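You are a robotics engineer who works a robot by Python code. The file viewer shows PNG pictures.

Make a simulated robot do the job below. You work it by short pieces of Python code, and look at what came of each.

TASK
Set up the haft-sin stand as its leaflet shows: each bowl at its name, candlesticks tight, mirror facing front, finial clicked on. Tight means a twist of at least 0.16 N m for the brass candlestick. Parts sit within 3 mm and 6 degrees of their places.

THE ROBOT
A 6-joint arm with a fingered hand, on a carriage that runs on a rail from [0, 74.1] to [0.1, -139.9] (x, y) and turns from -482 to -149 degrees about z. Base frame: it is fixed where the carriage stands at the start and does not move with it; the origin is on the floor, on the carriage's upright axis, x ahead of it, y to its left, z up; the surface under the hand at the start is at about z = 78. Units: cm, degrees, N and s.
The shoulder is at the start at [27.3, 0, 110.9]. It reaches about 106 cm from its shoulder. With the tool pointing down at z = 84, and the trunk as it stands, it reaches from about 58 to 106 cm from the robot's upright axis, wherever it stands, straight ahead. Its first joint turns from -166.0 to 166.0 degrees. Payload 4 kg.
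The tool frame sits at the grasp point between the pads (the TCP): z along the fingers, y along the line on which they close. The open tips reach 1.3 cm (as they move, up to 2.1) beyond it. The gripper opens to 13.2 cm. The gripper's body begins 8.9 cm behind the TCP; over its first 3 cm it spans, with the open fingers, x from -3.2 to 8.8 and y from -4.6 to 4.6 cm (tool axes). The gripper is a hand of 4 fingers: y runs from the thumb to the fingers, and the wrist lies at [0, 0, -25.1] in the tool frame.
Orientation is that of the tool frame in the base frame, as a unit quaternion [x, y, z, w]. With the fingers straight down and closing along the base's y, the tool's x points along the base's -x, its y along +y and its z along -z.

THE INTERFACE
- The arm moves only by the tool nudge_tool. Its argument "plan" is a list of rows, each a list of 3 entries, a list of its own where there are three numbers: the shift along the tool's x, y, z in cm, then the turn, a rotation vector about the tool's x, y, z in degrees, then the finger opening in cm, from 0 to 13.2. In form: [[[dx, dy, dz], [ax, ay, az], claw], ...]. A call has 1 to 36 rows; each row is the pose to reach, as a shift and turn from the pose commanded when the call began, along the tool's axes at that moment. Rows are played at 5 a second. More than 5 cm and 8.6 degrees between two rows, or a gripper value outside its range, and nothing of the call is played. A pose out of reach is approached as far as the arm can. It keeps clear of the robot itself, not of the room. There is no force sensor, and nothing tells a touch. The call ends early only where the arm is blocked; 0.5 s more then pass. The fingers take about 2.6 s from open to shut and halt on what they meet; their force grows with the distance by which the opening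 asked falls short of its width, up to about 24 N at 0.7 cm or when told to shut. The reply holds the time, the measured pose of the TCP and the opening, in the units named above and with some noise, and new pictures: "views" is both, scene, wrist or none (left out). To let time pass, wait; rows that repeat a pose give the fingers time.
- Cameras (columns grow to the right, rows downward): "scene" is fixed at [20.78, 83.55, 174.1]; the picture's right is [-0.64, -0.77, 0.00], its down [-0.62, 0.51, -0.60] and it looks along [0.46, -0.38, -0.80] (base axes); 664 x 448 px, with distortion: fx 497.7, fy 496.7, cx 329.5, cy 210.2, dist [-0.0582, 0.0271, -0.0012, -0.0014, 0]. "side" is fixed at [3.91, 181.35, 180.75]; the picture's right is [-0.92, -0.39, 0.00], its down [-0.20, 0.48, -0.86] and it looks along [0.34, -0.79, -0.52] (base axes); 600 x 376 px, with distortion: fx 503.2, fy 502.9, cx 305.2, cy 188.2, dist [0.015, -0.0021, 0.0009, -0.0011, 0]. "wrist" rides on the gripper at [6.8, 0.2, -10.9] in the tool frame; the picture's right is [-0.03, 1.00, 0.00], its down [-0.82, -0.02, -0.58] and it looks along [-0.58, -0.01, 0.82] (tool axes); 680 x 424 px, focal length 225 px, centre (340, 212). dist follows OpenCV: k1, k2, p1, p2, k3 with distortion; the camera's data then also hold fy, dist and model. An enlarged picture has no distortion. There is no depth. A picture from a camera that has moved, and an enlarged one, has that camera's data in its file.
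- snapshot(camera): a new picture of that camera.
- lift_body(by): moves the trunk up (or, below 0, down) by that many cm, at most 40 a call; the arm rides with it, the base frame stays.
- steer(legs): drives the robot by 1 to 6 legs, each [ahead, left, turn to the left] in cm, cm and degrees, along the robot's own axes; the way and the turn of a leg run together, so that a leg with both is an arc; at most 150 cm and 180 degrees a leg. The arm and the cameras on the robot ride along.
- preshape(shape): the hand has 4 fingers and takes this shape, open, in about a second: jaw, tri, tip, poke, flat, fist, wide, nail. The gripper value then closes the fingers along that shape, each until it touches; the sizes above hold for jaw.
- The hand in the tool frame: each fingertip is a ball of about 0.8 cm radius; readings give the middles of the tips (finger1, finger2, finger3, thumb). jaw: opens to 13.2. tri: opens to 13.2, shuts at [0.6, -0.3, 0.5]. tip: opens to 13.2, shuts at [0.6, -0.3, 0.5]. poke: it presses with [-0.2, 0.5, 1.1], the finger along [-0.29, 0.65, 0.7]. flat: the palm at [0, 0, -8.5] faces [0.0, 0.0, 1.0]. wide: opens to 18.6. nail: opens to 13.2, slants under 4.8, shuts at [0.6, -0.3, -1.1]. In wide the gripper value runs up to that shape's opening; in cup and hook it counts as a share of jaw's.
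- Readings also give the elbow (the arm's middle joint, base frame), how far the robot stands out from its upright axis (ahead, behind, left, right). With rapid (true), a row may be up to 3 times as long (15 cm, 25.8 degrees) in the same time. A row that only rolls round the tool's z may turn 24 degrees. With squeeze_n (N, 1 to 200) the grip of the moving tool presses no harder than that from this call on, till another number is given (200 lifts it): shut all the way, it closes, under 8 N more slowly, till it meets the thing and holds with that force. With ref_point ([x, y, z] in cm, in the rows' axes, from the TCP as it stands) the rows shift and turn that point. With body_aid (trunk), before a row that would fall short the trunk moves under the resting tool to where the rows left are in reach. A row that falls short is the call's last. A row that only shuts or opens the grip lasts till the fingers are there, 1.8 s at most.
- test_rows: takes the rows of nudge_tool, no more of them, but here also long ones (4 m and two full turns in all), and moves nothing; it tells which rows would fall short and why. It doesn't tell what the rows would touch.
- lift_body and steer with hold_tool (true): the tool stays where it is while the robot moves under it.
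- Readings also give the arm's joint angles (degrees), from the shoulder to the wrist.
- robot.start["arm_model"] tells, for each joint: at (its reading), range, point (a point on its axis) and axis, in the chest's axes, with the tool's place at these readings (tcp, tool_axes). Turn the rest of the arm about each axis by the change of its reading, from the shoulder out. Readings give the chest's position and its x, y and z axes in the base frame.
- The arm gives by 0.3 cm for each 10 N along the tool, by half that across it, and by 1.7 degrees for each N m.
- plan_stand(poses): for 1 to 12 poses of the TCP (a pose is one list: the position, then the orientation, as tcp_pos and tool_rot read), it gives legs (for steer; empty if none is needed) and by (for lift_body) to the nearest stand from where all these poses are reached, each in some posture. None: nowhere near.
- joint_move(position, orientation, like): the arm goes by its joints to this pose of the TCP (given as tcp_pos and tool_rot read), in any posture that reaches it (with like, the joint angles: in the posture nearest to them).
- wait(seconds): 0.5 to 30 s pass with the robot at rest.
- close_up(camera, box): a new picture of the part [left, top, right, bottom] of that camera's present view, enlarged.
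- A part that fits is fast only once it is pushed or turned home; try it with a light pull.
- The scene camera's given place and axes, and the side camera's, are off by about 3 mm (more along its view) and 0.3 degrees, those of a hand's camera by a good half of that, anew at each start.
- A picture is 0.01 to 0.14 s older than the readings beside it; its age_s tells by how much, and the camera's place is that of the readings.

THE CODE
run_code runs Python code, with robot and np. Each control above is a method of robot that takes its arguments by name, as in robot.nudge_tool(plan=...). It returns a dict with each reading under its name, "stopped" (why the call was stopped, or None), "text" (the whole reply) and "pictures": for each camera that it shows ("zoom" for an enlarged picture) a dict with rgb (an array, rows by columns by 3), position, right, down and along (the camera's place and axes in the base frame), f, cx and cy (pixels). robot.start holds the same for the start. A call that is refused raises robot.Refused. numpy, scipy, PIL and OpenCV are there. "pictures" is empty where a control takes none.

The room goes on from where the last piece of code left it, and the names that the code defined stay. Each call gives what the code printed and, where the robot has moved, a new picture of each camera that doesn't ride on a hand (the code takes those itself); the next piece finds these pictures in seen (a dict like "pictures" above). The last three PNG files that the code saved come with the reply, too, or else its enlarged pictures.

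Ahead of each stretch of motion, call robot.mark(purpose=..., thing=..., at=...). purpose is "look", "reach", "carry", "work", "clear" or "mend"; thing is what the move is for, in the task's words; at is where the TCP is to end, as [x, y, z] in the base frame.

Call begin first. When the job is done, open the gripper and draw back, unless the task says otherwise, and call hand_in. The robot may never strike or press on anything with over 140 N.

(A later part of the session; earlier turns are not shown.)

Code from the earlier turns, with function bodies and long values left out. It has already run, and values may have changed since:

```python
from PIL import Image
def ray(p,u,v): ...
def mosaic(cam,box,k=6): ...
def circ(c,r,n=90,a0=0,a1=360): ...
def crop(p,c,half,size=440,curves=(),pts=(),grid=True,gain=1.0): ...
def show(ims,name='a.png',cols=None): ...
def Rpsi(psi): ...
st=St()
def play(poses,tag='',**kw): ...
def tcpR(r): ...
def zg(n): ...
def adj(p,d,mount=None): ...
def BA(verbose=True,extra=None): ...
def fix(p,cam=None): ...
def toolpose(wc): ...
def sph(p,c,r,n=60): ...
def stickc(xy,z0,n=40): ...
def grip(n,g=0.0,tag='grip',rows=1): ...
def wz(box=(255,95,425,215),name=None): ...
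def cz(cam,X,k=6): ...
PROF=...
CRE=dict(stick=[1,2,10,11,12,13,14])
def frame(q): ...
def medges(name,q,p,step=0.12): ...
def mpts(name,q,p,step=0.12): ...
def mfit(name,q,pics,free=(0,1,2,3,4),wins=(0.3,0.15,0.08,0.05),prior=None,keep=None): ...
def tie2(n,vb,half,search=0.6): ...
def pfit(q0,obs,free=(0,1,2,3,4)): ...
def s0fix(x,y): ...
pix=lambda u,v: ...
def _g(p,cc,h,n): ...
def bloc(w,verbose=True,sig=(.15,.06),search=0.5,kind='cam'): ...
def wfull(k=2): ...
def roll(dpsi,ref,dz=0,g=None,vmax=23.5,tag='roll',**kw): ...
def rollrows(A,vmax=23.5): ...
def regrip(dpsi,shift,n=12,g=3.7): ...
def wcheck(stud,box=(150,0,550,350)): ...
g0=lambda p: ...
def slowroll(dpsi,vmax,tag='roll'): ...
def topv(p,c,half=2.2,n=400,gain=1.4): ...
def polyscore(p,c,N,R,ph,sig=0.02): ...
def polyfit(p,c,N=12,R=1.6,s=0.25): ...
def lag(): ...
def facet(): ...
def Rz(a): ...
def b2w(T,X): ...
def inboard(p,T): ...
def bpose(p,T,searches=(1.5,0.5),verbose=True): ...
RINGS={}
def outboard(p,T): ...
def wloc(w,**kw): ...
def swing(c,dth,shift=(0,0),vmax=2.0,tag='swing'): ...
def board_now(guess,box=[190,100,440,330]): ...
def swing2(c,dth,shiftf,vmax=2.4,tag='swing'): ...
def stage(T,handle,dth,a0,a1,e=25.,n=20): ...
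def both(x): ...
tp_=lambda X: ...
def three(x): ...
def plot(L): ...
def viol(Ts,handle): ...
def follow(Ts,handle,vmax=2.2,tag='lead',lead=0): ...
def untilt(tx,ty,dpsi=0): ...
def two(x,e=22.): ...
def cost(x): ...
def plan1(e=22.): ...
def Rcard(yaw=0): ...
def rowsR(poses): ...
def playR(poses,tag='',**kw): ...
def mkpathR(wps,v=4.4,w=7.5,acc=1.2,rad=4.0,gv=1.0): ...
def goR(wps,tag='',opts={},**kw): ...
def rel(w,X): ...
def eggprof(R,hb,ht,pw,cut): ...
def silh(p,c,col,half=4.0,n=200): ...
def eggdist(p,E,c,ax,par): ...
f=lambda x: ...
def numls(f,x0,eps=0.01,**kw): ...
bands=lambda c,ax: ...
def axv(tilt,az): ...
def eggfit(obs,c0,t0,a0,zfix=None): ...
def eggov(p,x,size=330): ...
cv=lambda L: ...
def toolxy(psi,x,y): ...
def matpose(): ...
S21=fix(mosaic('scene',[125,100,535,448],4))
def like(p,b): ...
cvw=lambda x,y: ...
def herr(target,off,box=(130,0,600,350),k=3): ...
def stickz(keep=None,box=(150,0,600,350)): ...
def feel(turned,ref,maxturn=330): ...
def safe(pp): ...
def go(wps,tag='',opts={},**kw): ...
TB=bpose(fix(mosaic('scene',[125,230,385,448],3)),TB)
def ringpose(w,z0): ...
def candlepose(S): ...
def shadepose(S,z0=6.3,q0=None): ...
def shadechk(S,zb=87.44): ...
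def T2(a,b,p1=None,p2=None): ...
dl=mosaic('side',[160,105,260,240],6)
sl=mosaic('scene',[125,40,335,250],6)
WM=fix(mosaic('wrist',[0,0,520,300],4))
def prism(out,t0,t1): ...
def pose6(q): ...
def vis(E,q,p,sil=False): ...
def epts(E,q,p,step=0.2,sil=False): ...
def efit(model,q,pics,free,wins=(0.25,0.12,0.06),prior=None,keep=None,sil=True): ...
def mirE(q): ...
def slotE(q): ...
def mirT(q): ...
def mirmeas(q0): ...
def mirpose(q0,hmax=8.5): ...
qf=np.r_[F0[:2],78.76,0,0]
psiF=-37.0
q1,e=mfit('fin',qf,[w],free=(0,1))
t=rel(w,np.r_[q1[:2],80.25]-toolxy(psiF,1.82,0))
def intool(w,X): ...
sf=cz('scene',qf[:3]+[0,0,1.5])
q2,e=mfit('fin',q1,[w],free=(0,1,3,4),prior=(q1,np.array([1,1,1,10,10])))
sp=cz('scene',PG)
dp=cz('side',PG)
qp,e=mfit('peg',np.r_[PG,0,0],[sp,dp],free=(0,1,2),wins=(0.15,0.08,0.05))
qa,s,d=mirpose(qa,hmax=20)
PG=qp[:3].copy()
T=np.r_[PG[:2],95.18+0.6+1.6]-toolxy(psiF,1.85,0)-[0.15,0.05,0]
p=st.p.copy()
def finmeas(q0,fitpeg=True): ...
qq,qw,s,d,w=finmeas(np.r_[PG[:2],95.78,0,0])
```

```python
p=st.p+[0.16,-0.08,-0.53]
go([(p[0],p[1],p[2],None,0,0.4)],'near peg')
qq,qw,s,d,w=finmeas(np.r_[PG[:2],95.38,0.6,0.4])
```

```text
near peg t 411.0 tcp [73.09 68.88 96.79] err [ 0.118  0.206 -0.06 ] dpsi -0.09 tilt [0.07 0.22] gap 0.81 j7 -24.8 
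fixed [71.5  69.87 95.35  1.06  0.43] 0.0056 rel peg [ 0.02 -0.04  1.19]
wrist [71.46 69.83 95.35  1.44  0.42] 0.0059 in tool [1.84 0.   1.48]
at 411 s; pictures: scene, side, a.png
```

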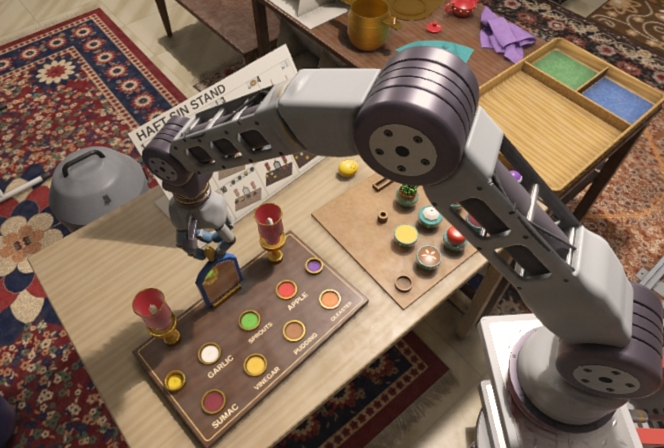

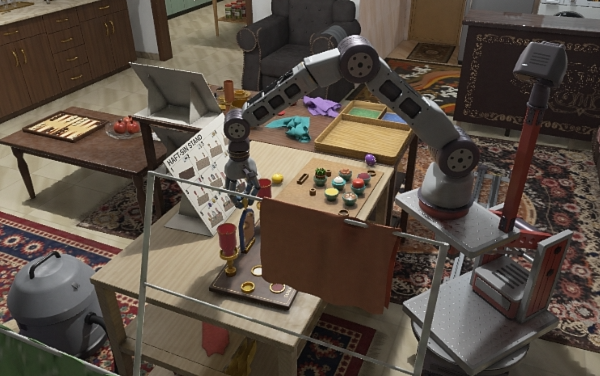

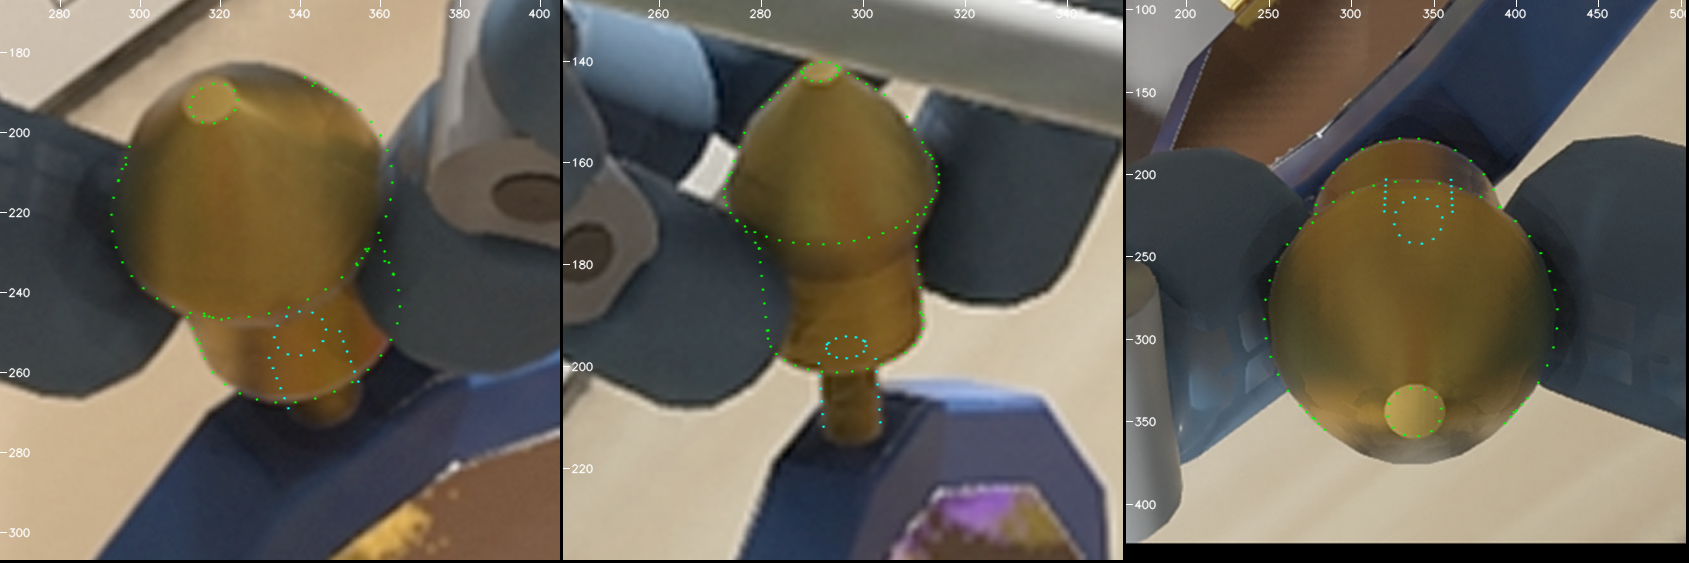

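```python
p=st.p+[-0.03,0.03,-0.6]
go([(p[0],p[1],p[2],None,0,0.3)],'enter peg')
print(st.last['fingertips'])
qq,qw,s,d,w=finmeas(np.r_[PG[:2],94.75,0.8,0.4])
```

```text
enter peg t 412.1 tcp [73.07 68.92 96.24] err [ 0.128  0.216 -0.01 ] dpsi -0.09 tilt [0.04 0.11] gap 0.81 j7 -24.8 
[[1.77, 1.4, 0.43], [-1.86, 0.46, 0.4], [-1.73, -0.61, 0.48], [1.92, -1.34, 0.48]]
fixed [71.48 69.9  94.79  1.74 -0.21] 0.0072 rel peg [-0.01 -0.02  0.63]
wrist [71.4  69.84 94.74  1.51 -0.23] 0.006 in tool [1.84 0.02 1.48]
at 412 s; pictures: scene, side, a.png
```

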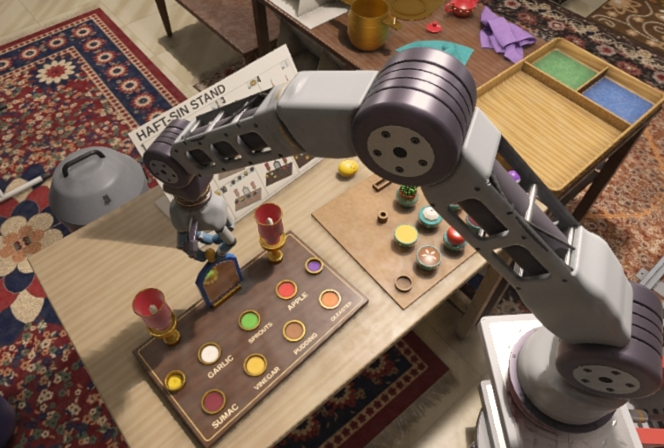

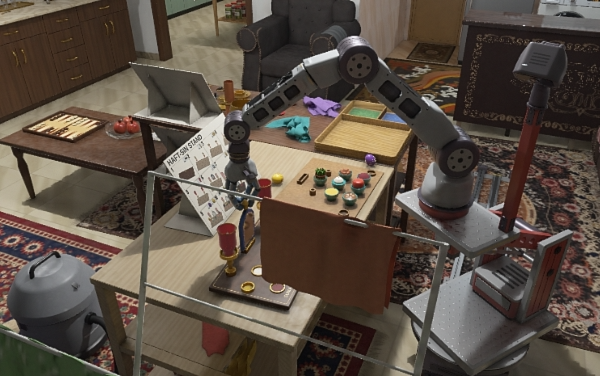

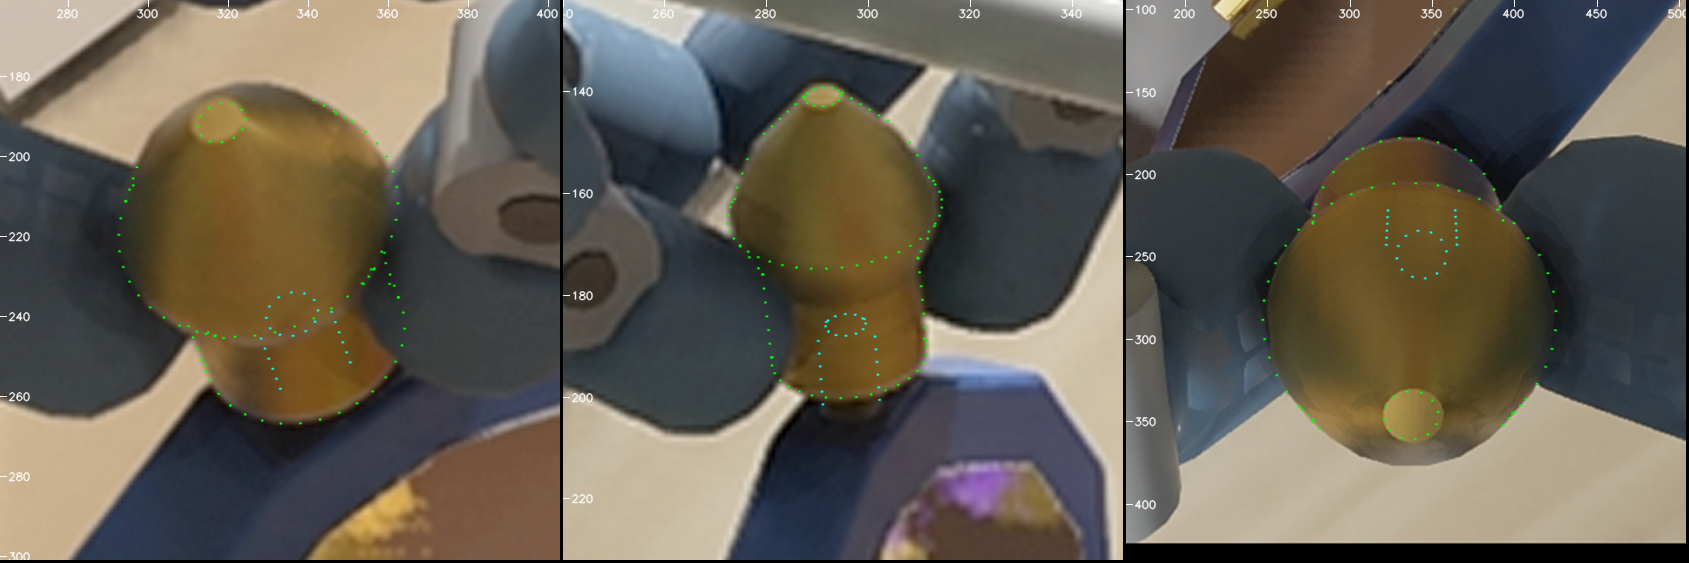

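```python
p=st.p+[0,0,-0.95]
robot.mark(purpose='work',thing='finial',at=p.tolist())
go([(p[0],p[1],p[2],None,0,0.25)],'press finial',opts=dict(squeeze_n=14))
print(st.last['fingertips'])
qq,qw,s,d,w=finmeas(np.r_[PG[:2],94.25,0.8,0.0])
```

```text
press finial t 413.1 tcp [73.07 68.79 95.52] err [0.128 0.086 0.22 ] dpsi -0.09 tilt [0.11 0.33] gap 0.8 j7 -24.9 
[[1.81, 1.3, 0.37], [-1.86, 0.46, 0.4], [-1.73, -0.61, 0.48], [1.89, -1.25, 0.47]]
fixed [71.48 69.95 94.26  0.69 -0.42] 0.009 rel peg [-0.    0.04  0.1 ]
wrist [71.56 69.95 94.1   0.12 -0.65] 0.0066 in tool [1.83 0.04 1.35]
at 413 s; pictures: scene, side, a.png
```

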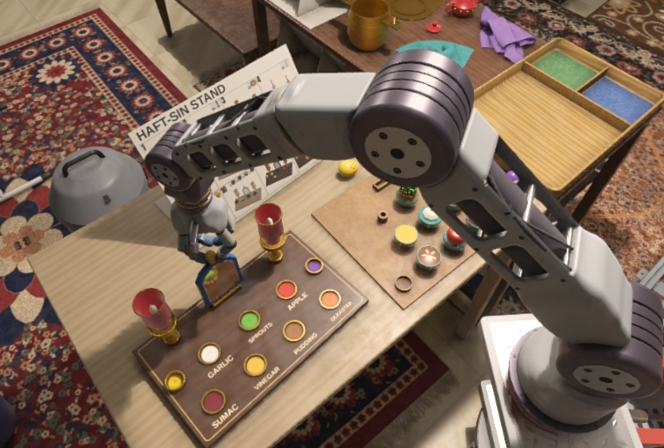

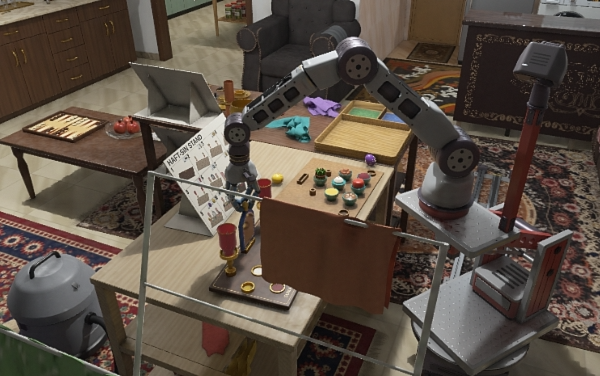

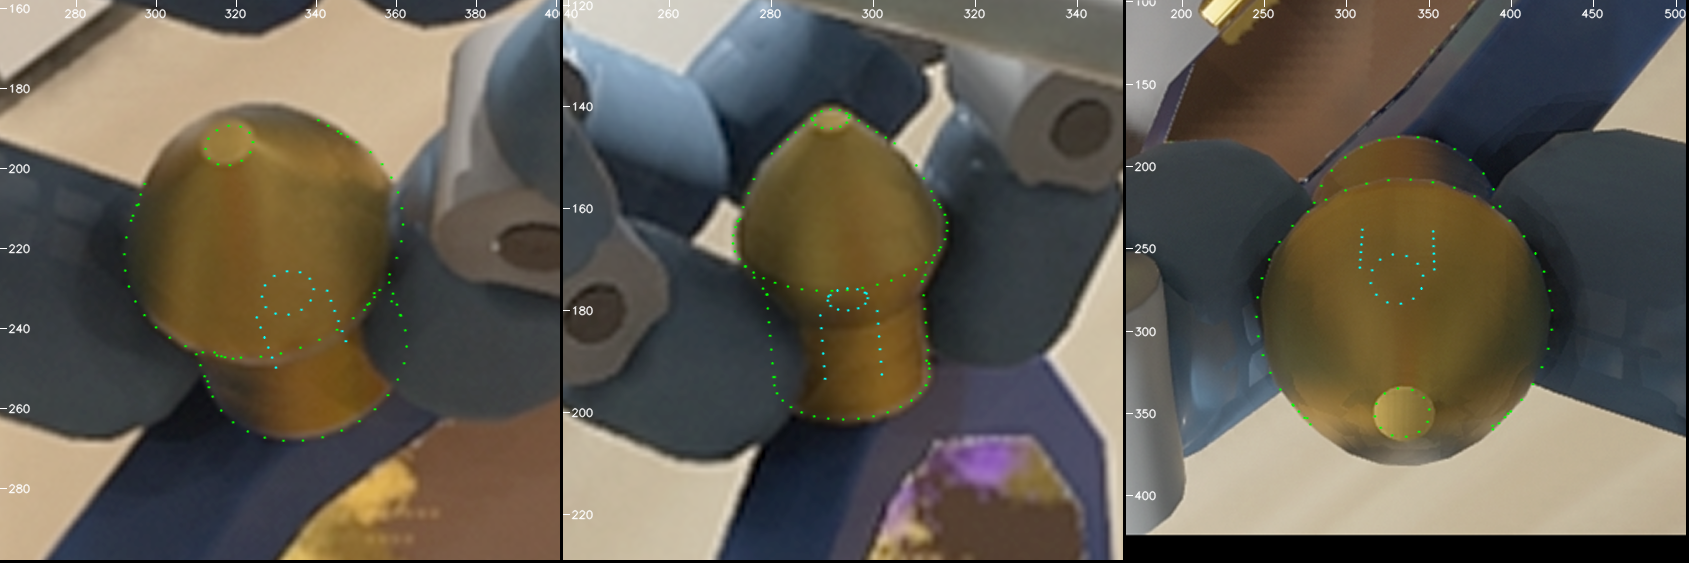

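```python
sA,dA=s,d
p=st.p+[0,0,-0.4]
play([(st.p+[0,0,-0.2],st.psi,0),(p,st.psi,0)],'press more',squeeze_n=20)
print(st.last['fingertips'])
qq,qw,s,d,w=finmeas(np.r_[PG[:2],94.25,0.8,0.0])
```

```text
press more t 413.8 tcp [73.08 68.79 95.46] err [0.138 0.086 0.56 ] dpsi 0.02 tilt [0.07 0.58] gap 0.83 j7 -25.3 
[[1.81, 1.3, 0.37], [-1.86, 0.46, 0.4], [-1.81, -0.48, 0.41], [1.89, -1.25, 0.47]]
fixed [71.49 69.95 94.25  0.61 -0.48] 0.0096 rel peg [0.   0.03 0.09]
wrist [71.44 69.85 94.17  0.2  -0.65] 0.0052 in tool [1.83 0.02 1.29]
at 414 s; pictures: scene, side, a.png
```

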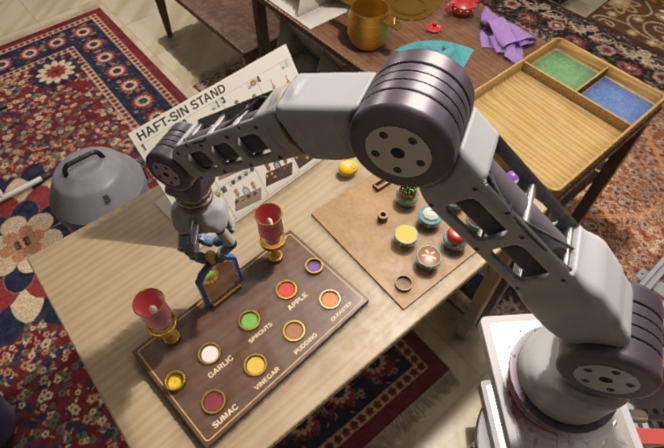

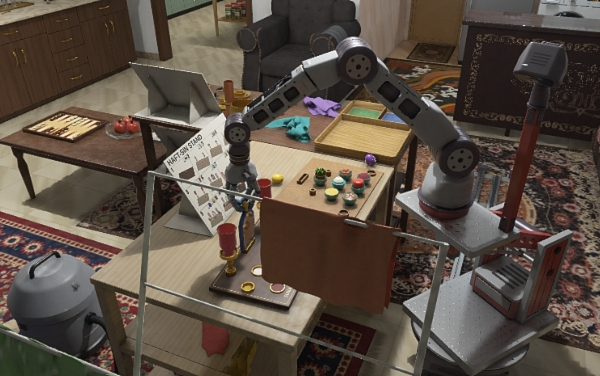

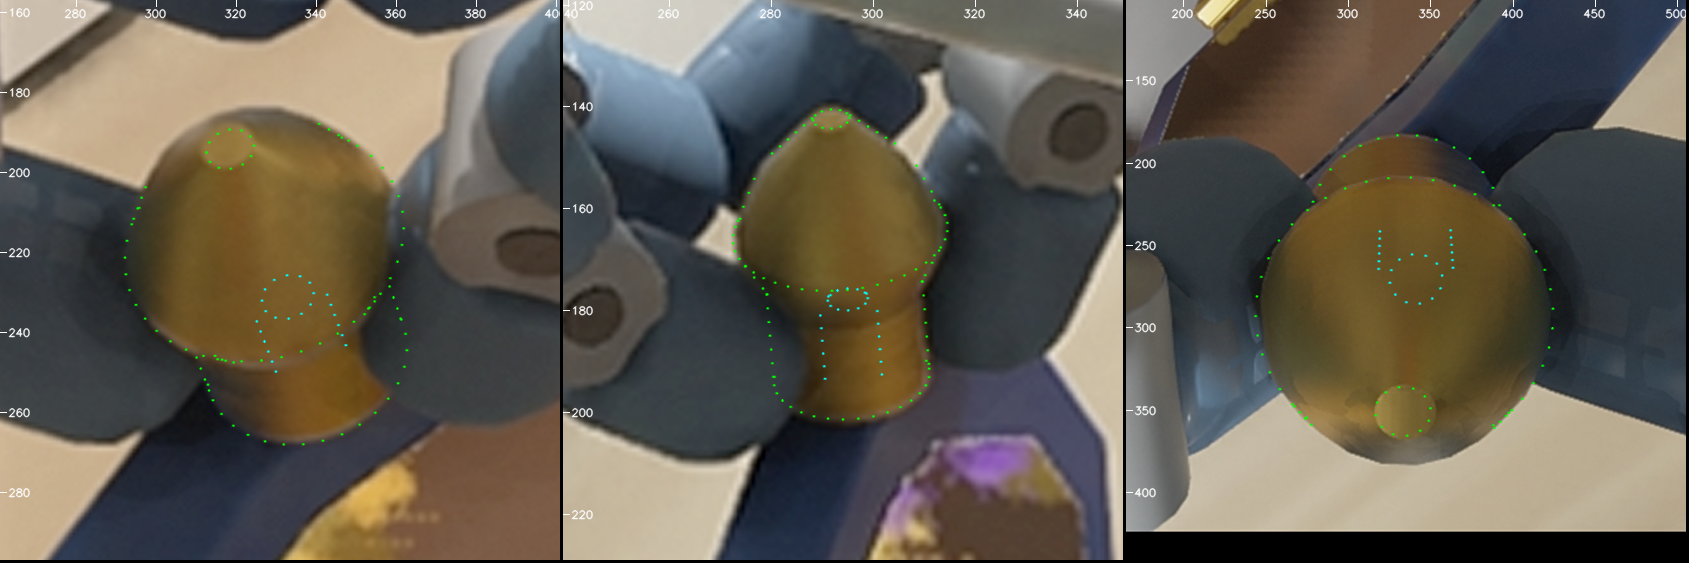

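```python
qm0,s,d=mirpose(qa)
p=st.p.copy()
robot.mark(purpose='work',thing='finial',at=[p[0],p[1],95.95])
play([([p[0],p[1],z],st.psi,0) for z in(95.25,95.55,95.78,95.95)],'light pull',squeeze_n=8)
print(st.last['fingertips'])
qm1,s,d=mirpose(qa+[0,0,0.2,0,0,0])
Image.open('a.png').save('b.png')
qq,qw,s,d,w=finmeas(np.r_[PG[:2],94.6,0.8,0.0])
```

```text
mirror [71.44 69.96 81.68  4.14  0.11  0.33] 0.0037403314469230077
light pull t 415.0 tcp [72.99 68.83 95.82] err [ 0.048  0.126 -0.13 ] dpsi -0.09 tilt [0.04 0.11] gap 0.76 j7 -24.8 
[[1.83, 1.25, 0.54], [-1.86, 0.46, 0.4], [-1.75, -0.59, 0.41], [1.9, -1.32, 0.49]]
mirror [71.47 69.93 81.87  4.27  0.14 -0.1 ] 0.004067102610580542
fixed [71.42 69.92 94.43  0.5  -0.89] 0.0096 rel peg [-0.06  0.    0.27]
wrist [71.4  69.92 94.37  0.26 -0.52] 0.0067 in tool [1.84 0.01 1.45]
at 415 s; pictures: scene, side, b.png, a.png
```

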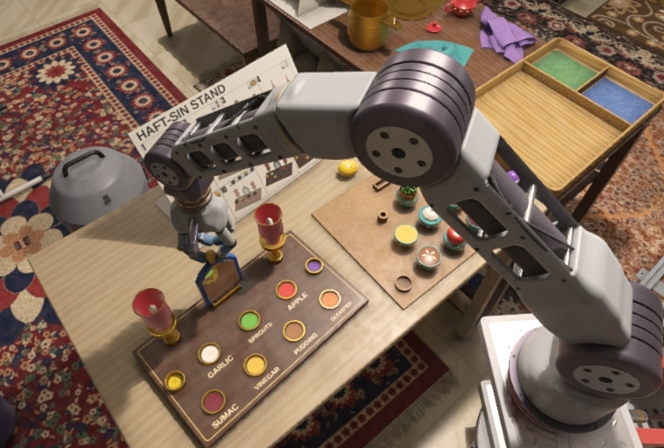

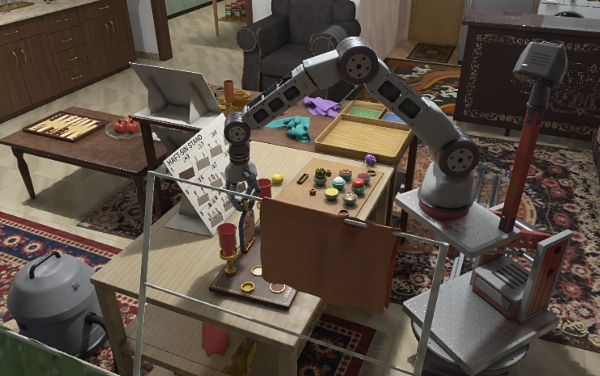

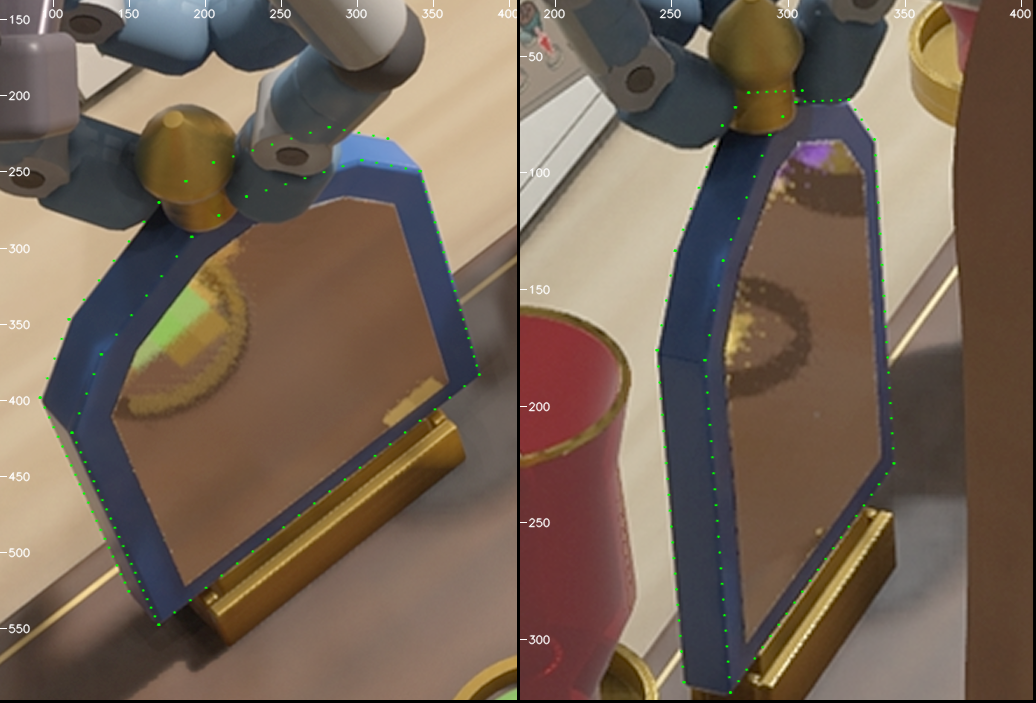

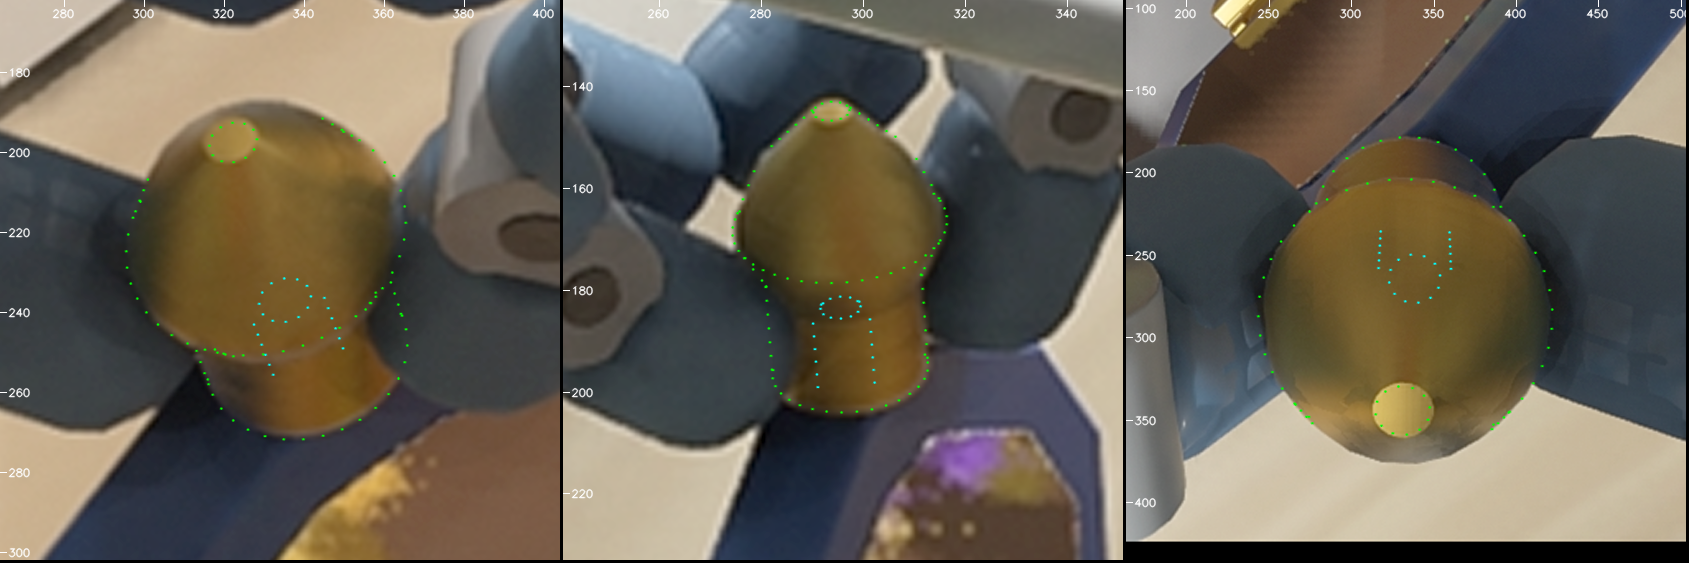

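```python
p=st.p.copy()
play([([p[0],p[1],95.7],st.psi,0),([p[0],p[1],95.5],st.psi,0)],'reseat')
robot.mark(purpose='clear',thing='finial',at=[p[0],p[1],101])
play([(st.p,st.psi,3.8)],'open')
qm1,s,d=mirpose(qa)
dh=fix(mosaic('side',[200,110,280,225],6)); dl['cam']='side'; dlf=fix(dl); sl['cam']='scene'; slf=fix(sl)
TPa=(np.array([72.15,56.25,95.42]),Rpsi(0)); TPb=(st.p+[0.05,0.05,0],Rpsi(st.psi))
def tpts(TP,X): return TP[1].apply(np.array(X,float))+TP[0]
gridp=[[x,0,z] for x in(-9,-6,-3,0) for z in(-9,-12,-15,-18)]
show([crop(dlf,tpts(TPa,[0,0,-11]),170,700,pts=list(tpts(TPa,gridp)),gain=1.4),crop(dh,tpts(TPb,[0,0,-9]),250,700,pts=list(tpts(TPb,gridp)),gain=1.4)],'b.png')
```

```text
reseat t 416.2 tcp [73.13 68.66 95.61] err [ 0.188 -0.044  0.11 ] dpsi -0.09 tilt [0.04 0.11] gap 0.77 j7 -25.0 
open t 417.8 tcp [73.03 68.68 95.47] err [ 0.088 -0.024 -0.03 ] dpsi -0.09 tilt [0.04 0.11] gap 3.94 j7 -24.9 
mirror [71.5  69.91 81.51  4.38 -0.02  0.03] 0.004188511711783768
at 418 s; pictures: scene, side, a.png, b.png
```

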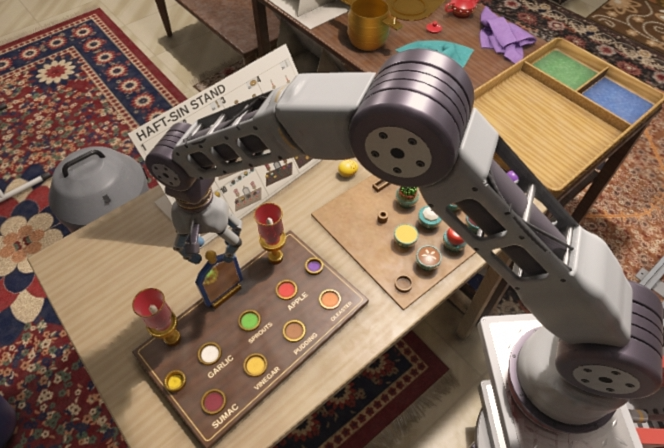

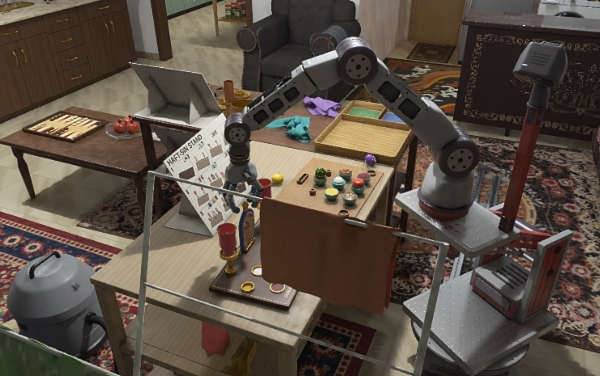

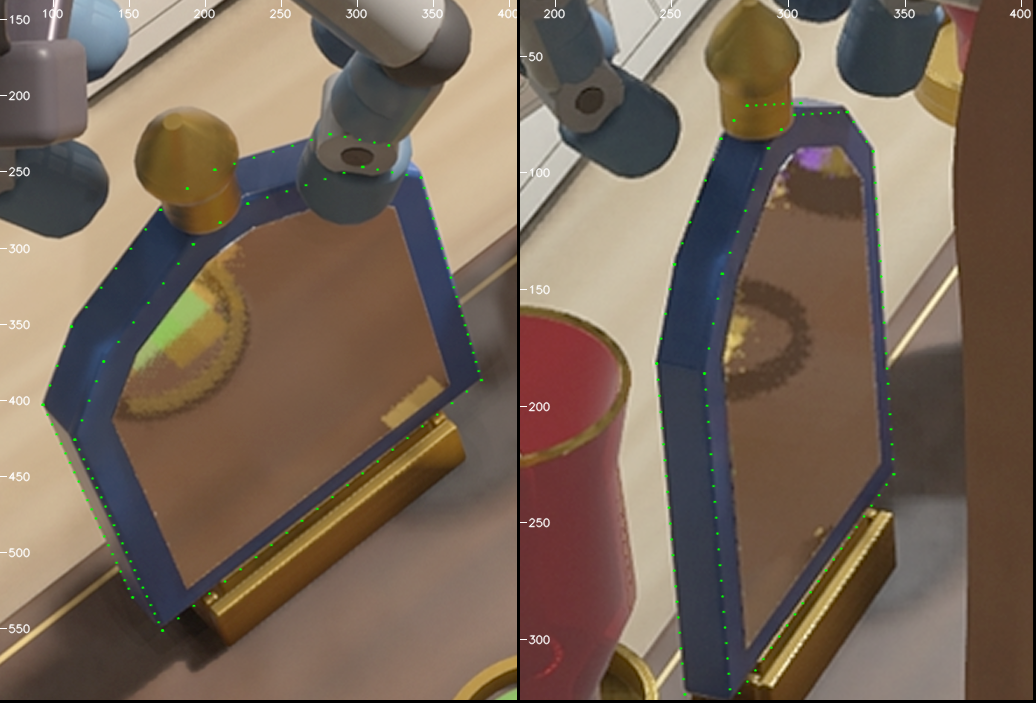

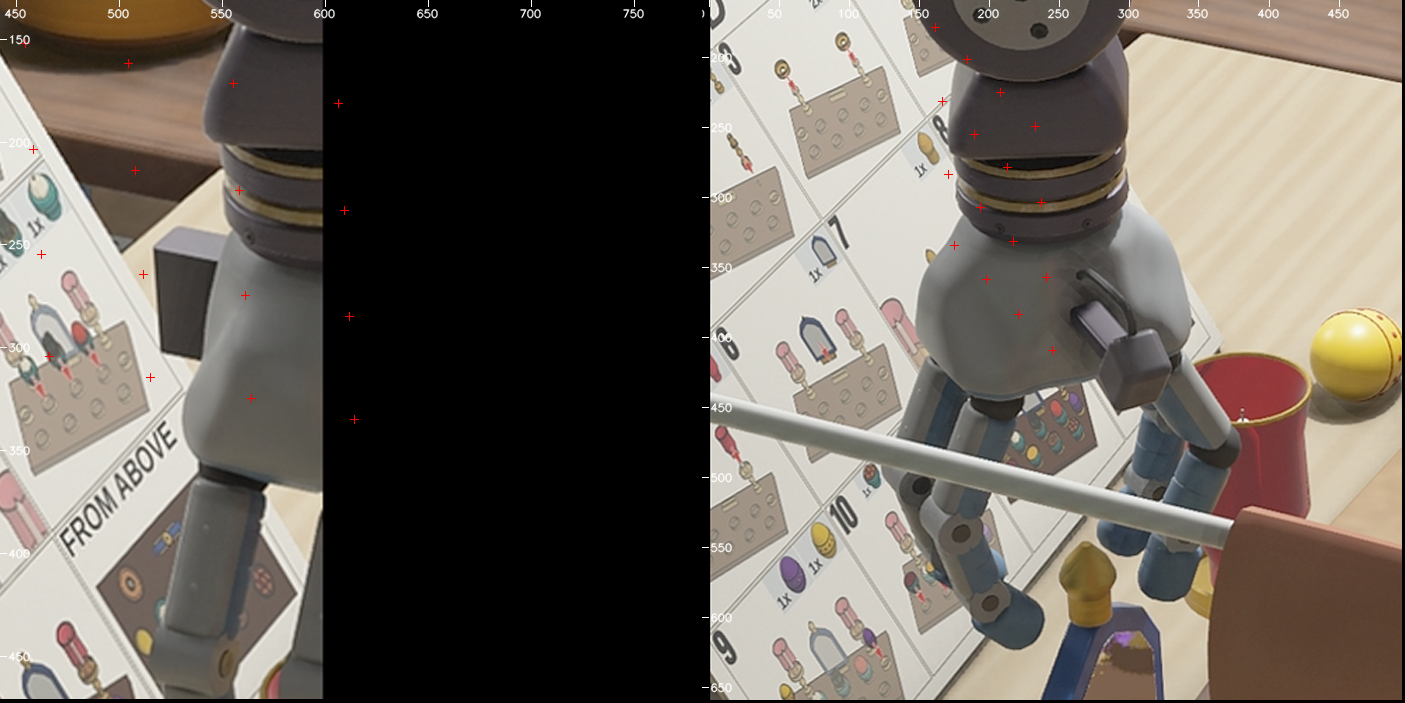

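```python
def ontoolx(p,TP,u,v,x):
    o,d=ray(p,u,v); o=TP[1].inv().apply(o-TP[0]); d=TP[1].inv().apply(d); return (o+d*(x-o[0])/d[0]).round(2)
print('g3.9 +y pins',ontoolx(dh,TPb,201,590,2.7),ontoolx(dh,TPb,180,540,2.7),'base',ontoolx(dh,TPb,205,449,1.8))
print('g3.9 -y knuckle',ontoolx(dh,TPb,363,478,1.8))
print('g6.7 +y pins',ontoolx(slf,TPa,779,1176,2.7),ontoolx(slf,TPa,757,1122,2.7),'-y pin',ontoolx(slf,TPa,1030,1005,2.7),'knuckle',ontoolx(slf,TPa,1045,912,1.8))
RW={k:b2w(TB,v) for k,v in RINGS.items()}
for k in RW: print(k,RW[k].round(2))
BP={'sprouts':(64.9,22.8),'vinegar':(57.2,30.9),'garlic':(57.1,22.8),'oleaster':(57.0,14.8),'pudding':(49.4,31),'apple':(49.3,23),'sumac':(49.2,15)}
Dm=fix(mosaic('side',[300,150,385,215],6))
show([crop(Dm,[57,23,82],(230,170),1200,curves=[np.vstack([circ(np.r_[v,82.03],2.6,40) for v in BP.values()])])],'a.png')
Image.fromarray(WM['rgb'][:1000,:1300]).save('b.png')
```

```text
g3.9 +y pins [ 2.7   4.15 -1.05] [ 2.7   5.01 -4.31] base [ 1.8   2.96 -8.49]
g3.9 -y knuckle [ 1.8  -5.44 -4.24]
g6.7 +y pins [ 2.7   5.28 -1.17] [ 2.7   5.59 -4.48] -y pin [ 2.7  -4.75 -1.58] knuckle [ 1.8  -6.25 -4.4 ]
yellow [62.1  87.25 80.85]
garlic [62.74 79.28 80.3 ]
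sprouts [63.53 69.32 80.3 ]
apple [64.3  59.34 80.3 ]
purple [64.87 51.37 80.85]
sumac [54.39 83.66 80.3 ]
vinegar [55.16 73.68 80.3 ]
pudding [55.94 63.71 80.3 ]
oleaster [56.71 53.74 80.3 ]
at 418 s; pictures: a.png, b.png
```

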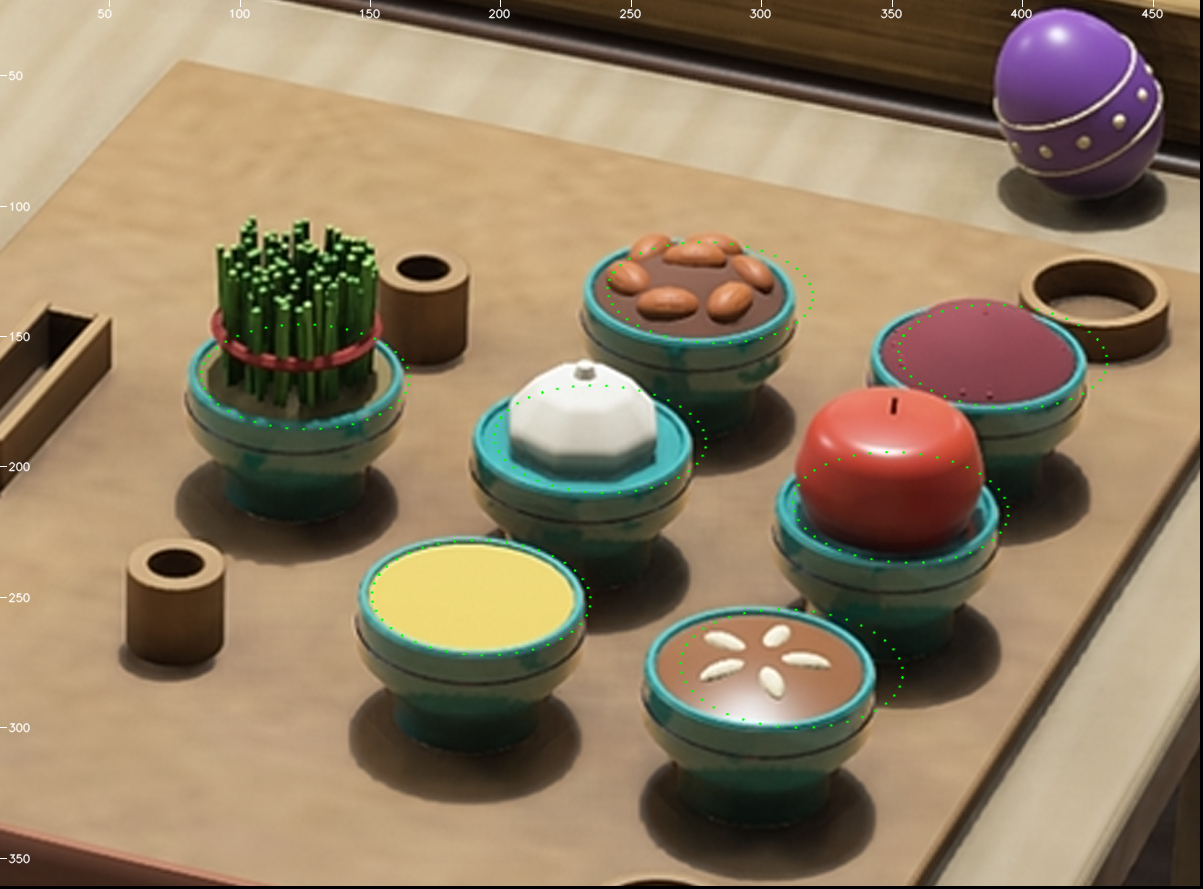

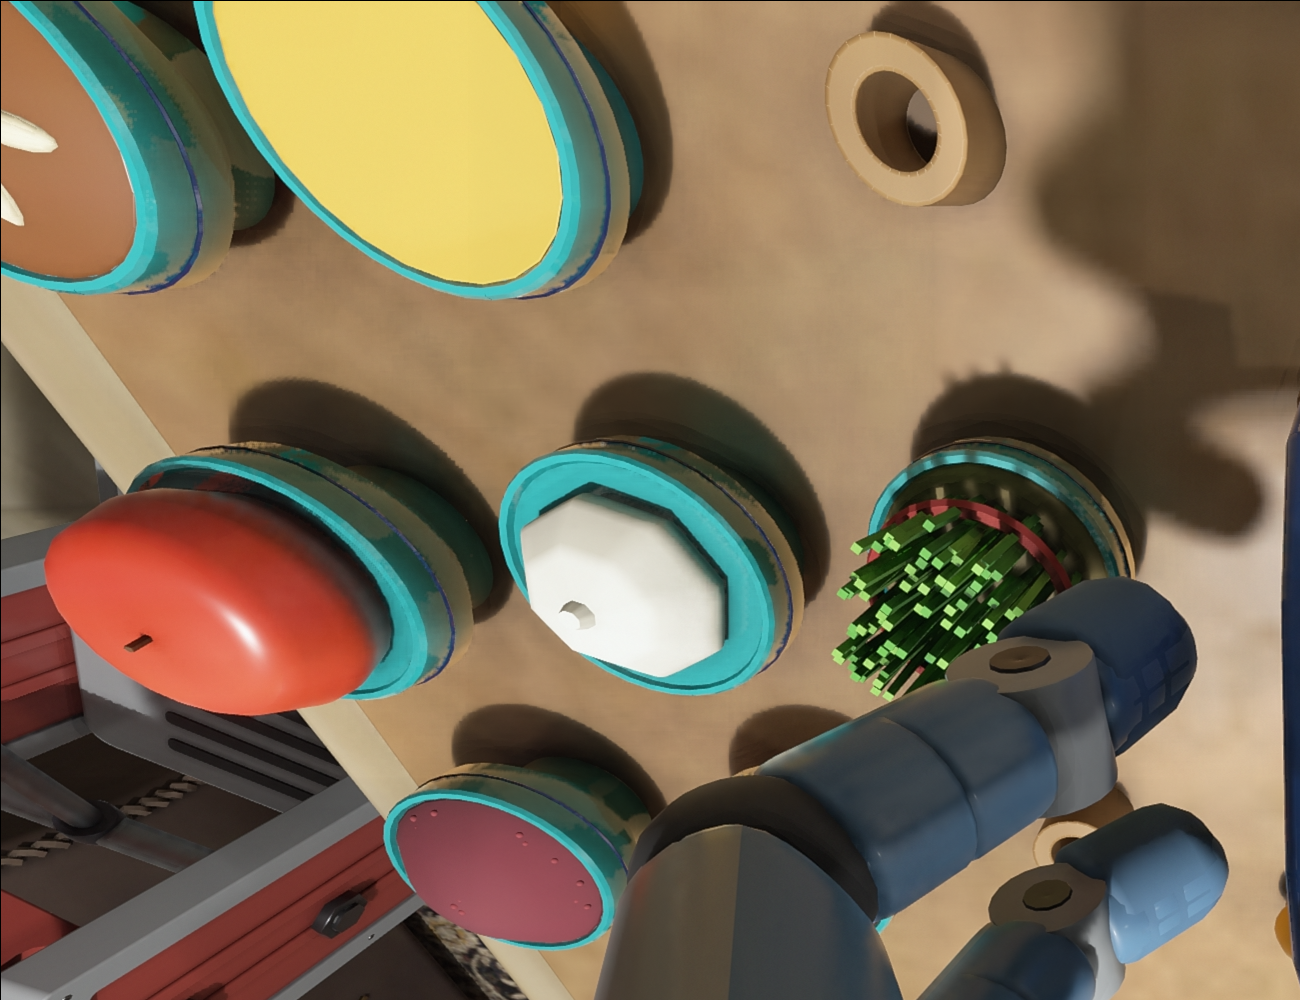

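```python
PROF['bowl']=[(0,0),(0,1.75),(0.95,1.75),(1.6,2.25),(2.2,2.62),(2.6,2.7),(3.2,2.65),(3.3,2.56),(3.3,0)]; CRE['bowl']=[1,6]
init={'sprouts':(65.1,22.6),'vinegar':(57.4,30.7),'garlic':(57.4,22.7),'oleaster':(57.4,14.6),'pudding':(49.9,30.8),'apple':(49.7,22.8),'sumac':(49.6,14.8)}
BQ={}
for k,v in init.items():
    q,e=mfit('bowl',np.r_[v,78.76,0,0],[Dm,S21],free=(0,1),wins=(0.3,0.15,0.08)); BQ[k]=q; print(k,q.round(2),round(e,4))
show([crop(Dm,BQ[k][:3]+[0,0,1.6],55,600,curves=[mpts('bowl',BQ[k],Dm,0.2)],gain=1.5) for k in('vinegar','pudding','sprouts')],'a.png')
```

```text
sprouts [65.2  22.5  78.76  0.    0.  ] 0.0198
vinegar [57.42 30.89 78.76  0.    0.  ] 0.0245
garlic [57.48 22.94 78.76  0.    0.  ] 0.0167
oleaster [57.42 14.81 78.76  0.    0.  ] 0.0178
pudding [50.01 31.11 78.76  0.    0.  ] 0.0178
apple [49.65 22.9  78.76  0.    0.  ] 0.0166
sumac [49.68 15.04 78.76  0.    0.  ] 0.015
at 418 s; pictures: a.png
```

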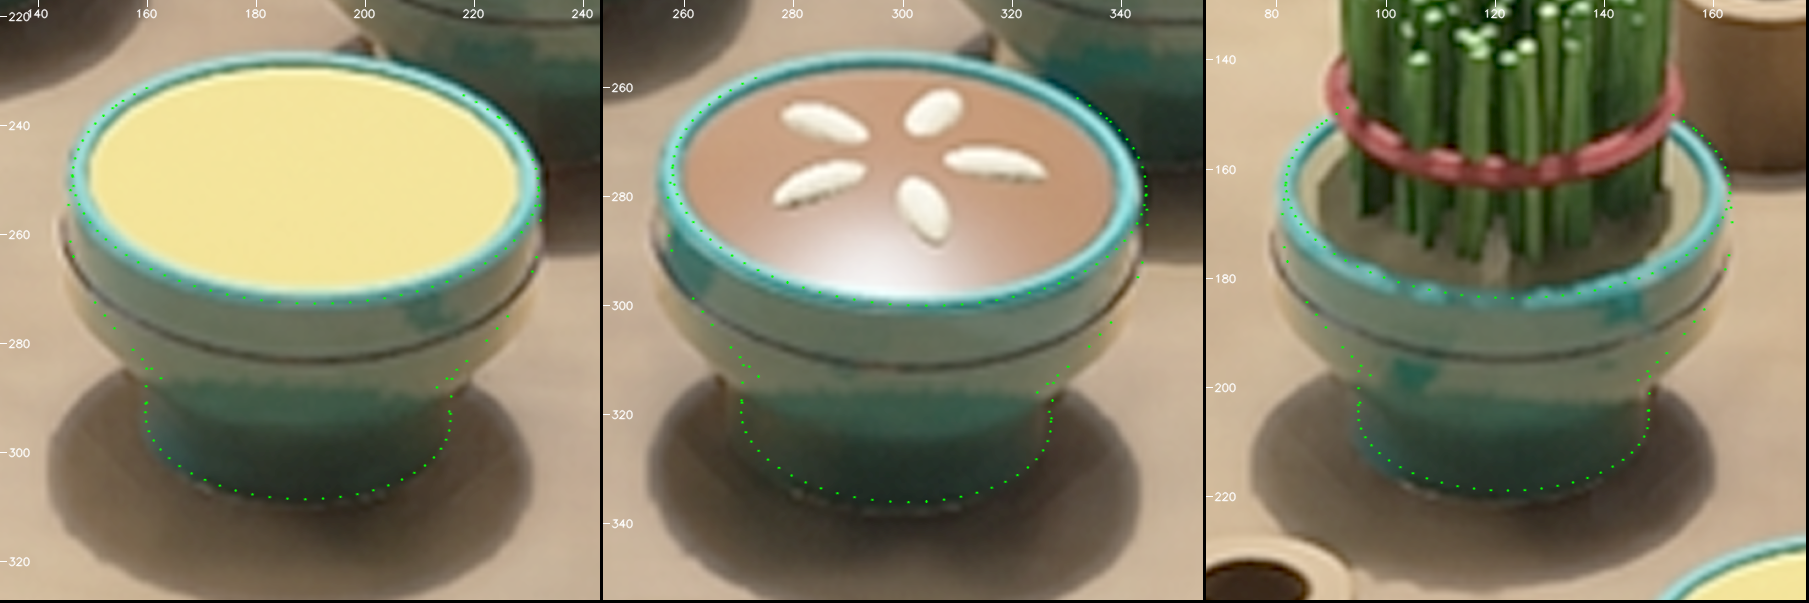

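```python
PROF['bowl']=[(0,0),(0,1.84),(0.9,1.84),(1.5,2.35),(2.0,2.65),(2.4,2.73),(3.25,2.67),(3.33,2.58),(3.33,0)]; CRE['bowl']=[1,5,6]
b=BQ['sprouts'][:3]-[0.12,0.08,0]
robot.mark(purpose='reach',thing='sprouts bowl',at=[b[0],b[1],81.9])
p=st.p.copy()
go([(p[0],p[1],102,None,4.2),(69,48,101.5,-20,5.9),(b[0],b[1],93,0,5.9),(b[0],b[1],81.9,0,5.9,2.4)],'to sprouts',rad=[2.5,6,3.5])
w=wz((265,60,415,260)); print(st.last['fingertips'])
q,e=mfit('bowl',BQ['sprouts'],[w],free=(0,1),wins=(0.25,0.12,0.06),keep=lambda P:P[:,0]<0.3); print(q.round(2),e,intool(w,q[:3]).round(2))
d=cz('side',q[:3]+[0,0,4])
show([crop(w,q[:3]+[0,0,3],200,800,curves=[mpts('bowl',q,w,0.2)],gain=1.5),crop(d,q[:3]+[0,0,4],120,700,gain=1.3)],'a.png')
```

```text
to sprouts t 422.8 tcp [65.15 22.5  81.98] err [0.074 0.079 0.08 ] dpsi 0.34 tilt [0.11 0.  ] gap 5.86 j7 -108.3 
[[1.84, 3.63, 0.44], [-1.76, 3.68, 0.5], [-1.78, -3.61, 0.49], [1.88, -3.72, 0.48]]
[65.11 22.68 78.76  0.    0.  ] 0.008228727464381662 [-0.14  0.34  3.07]
at 423 s; pictures: scene, side, a.png
```

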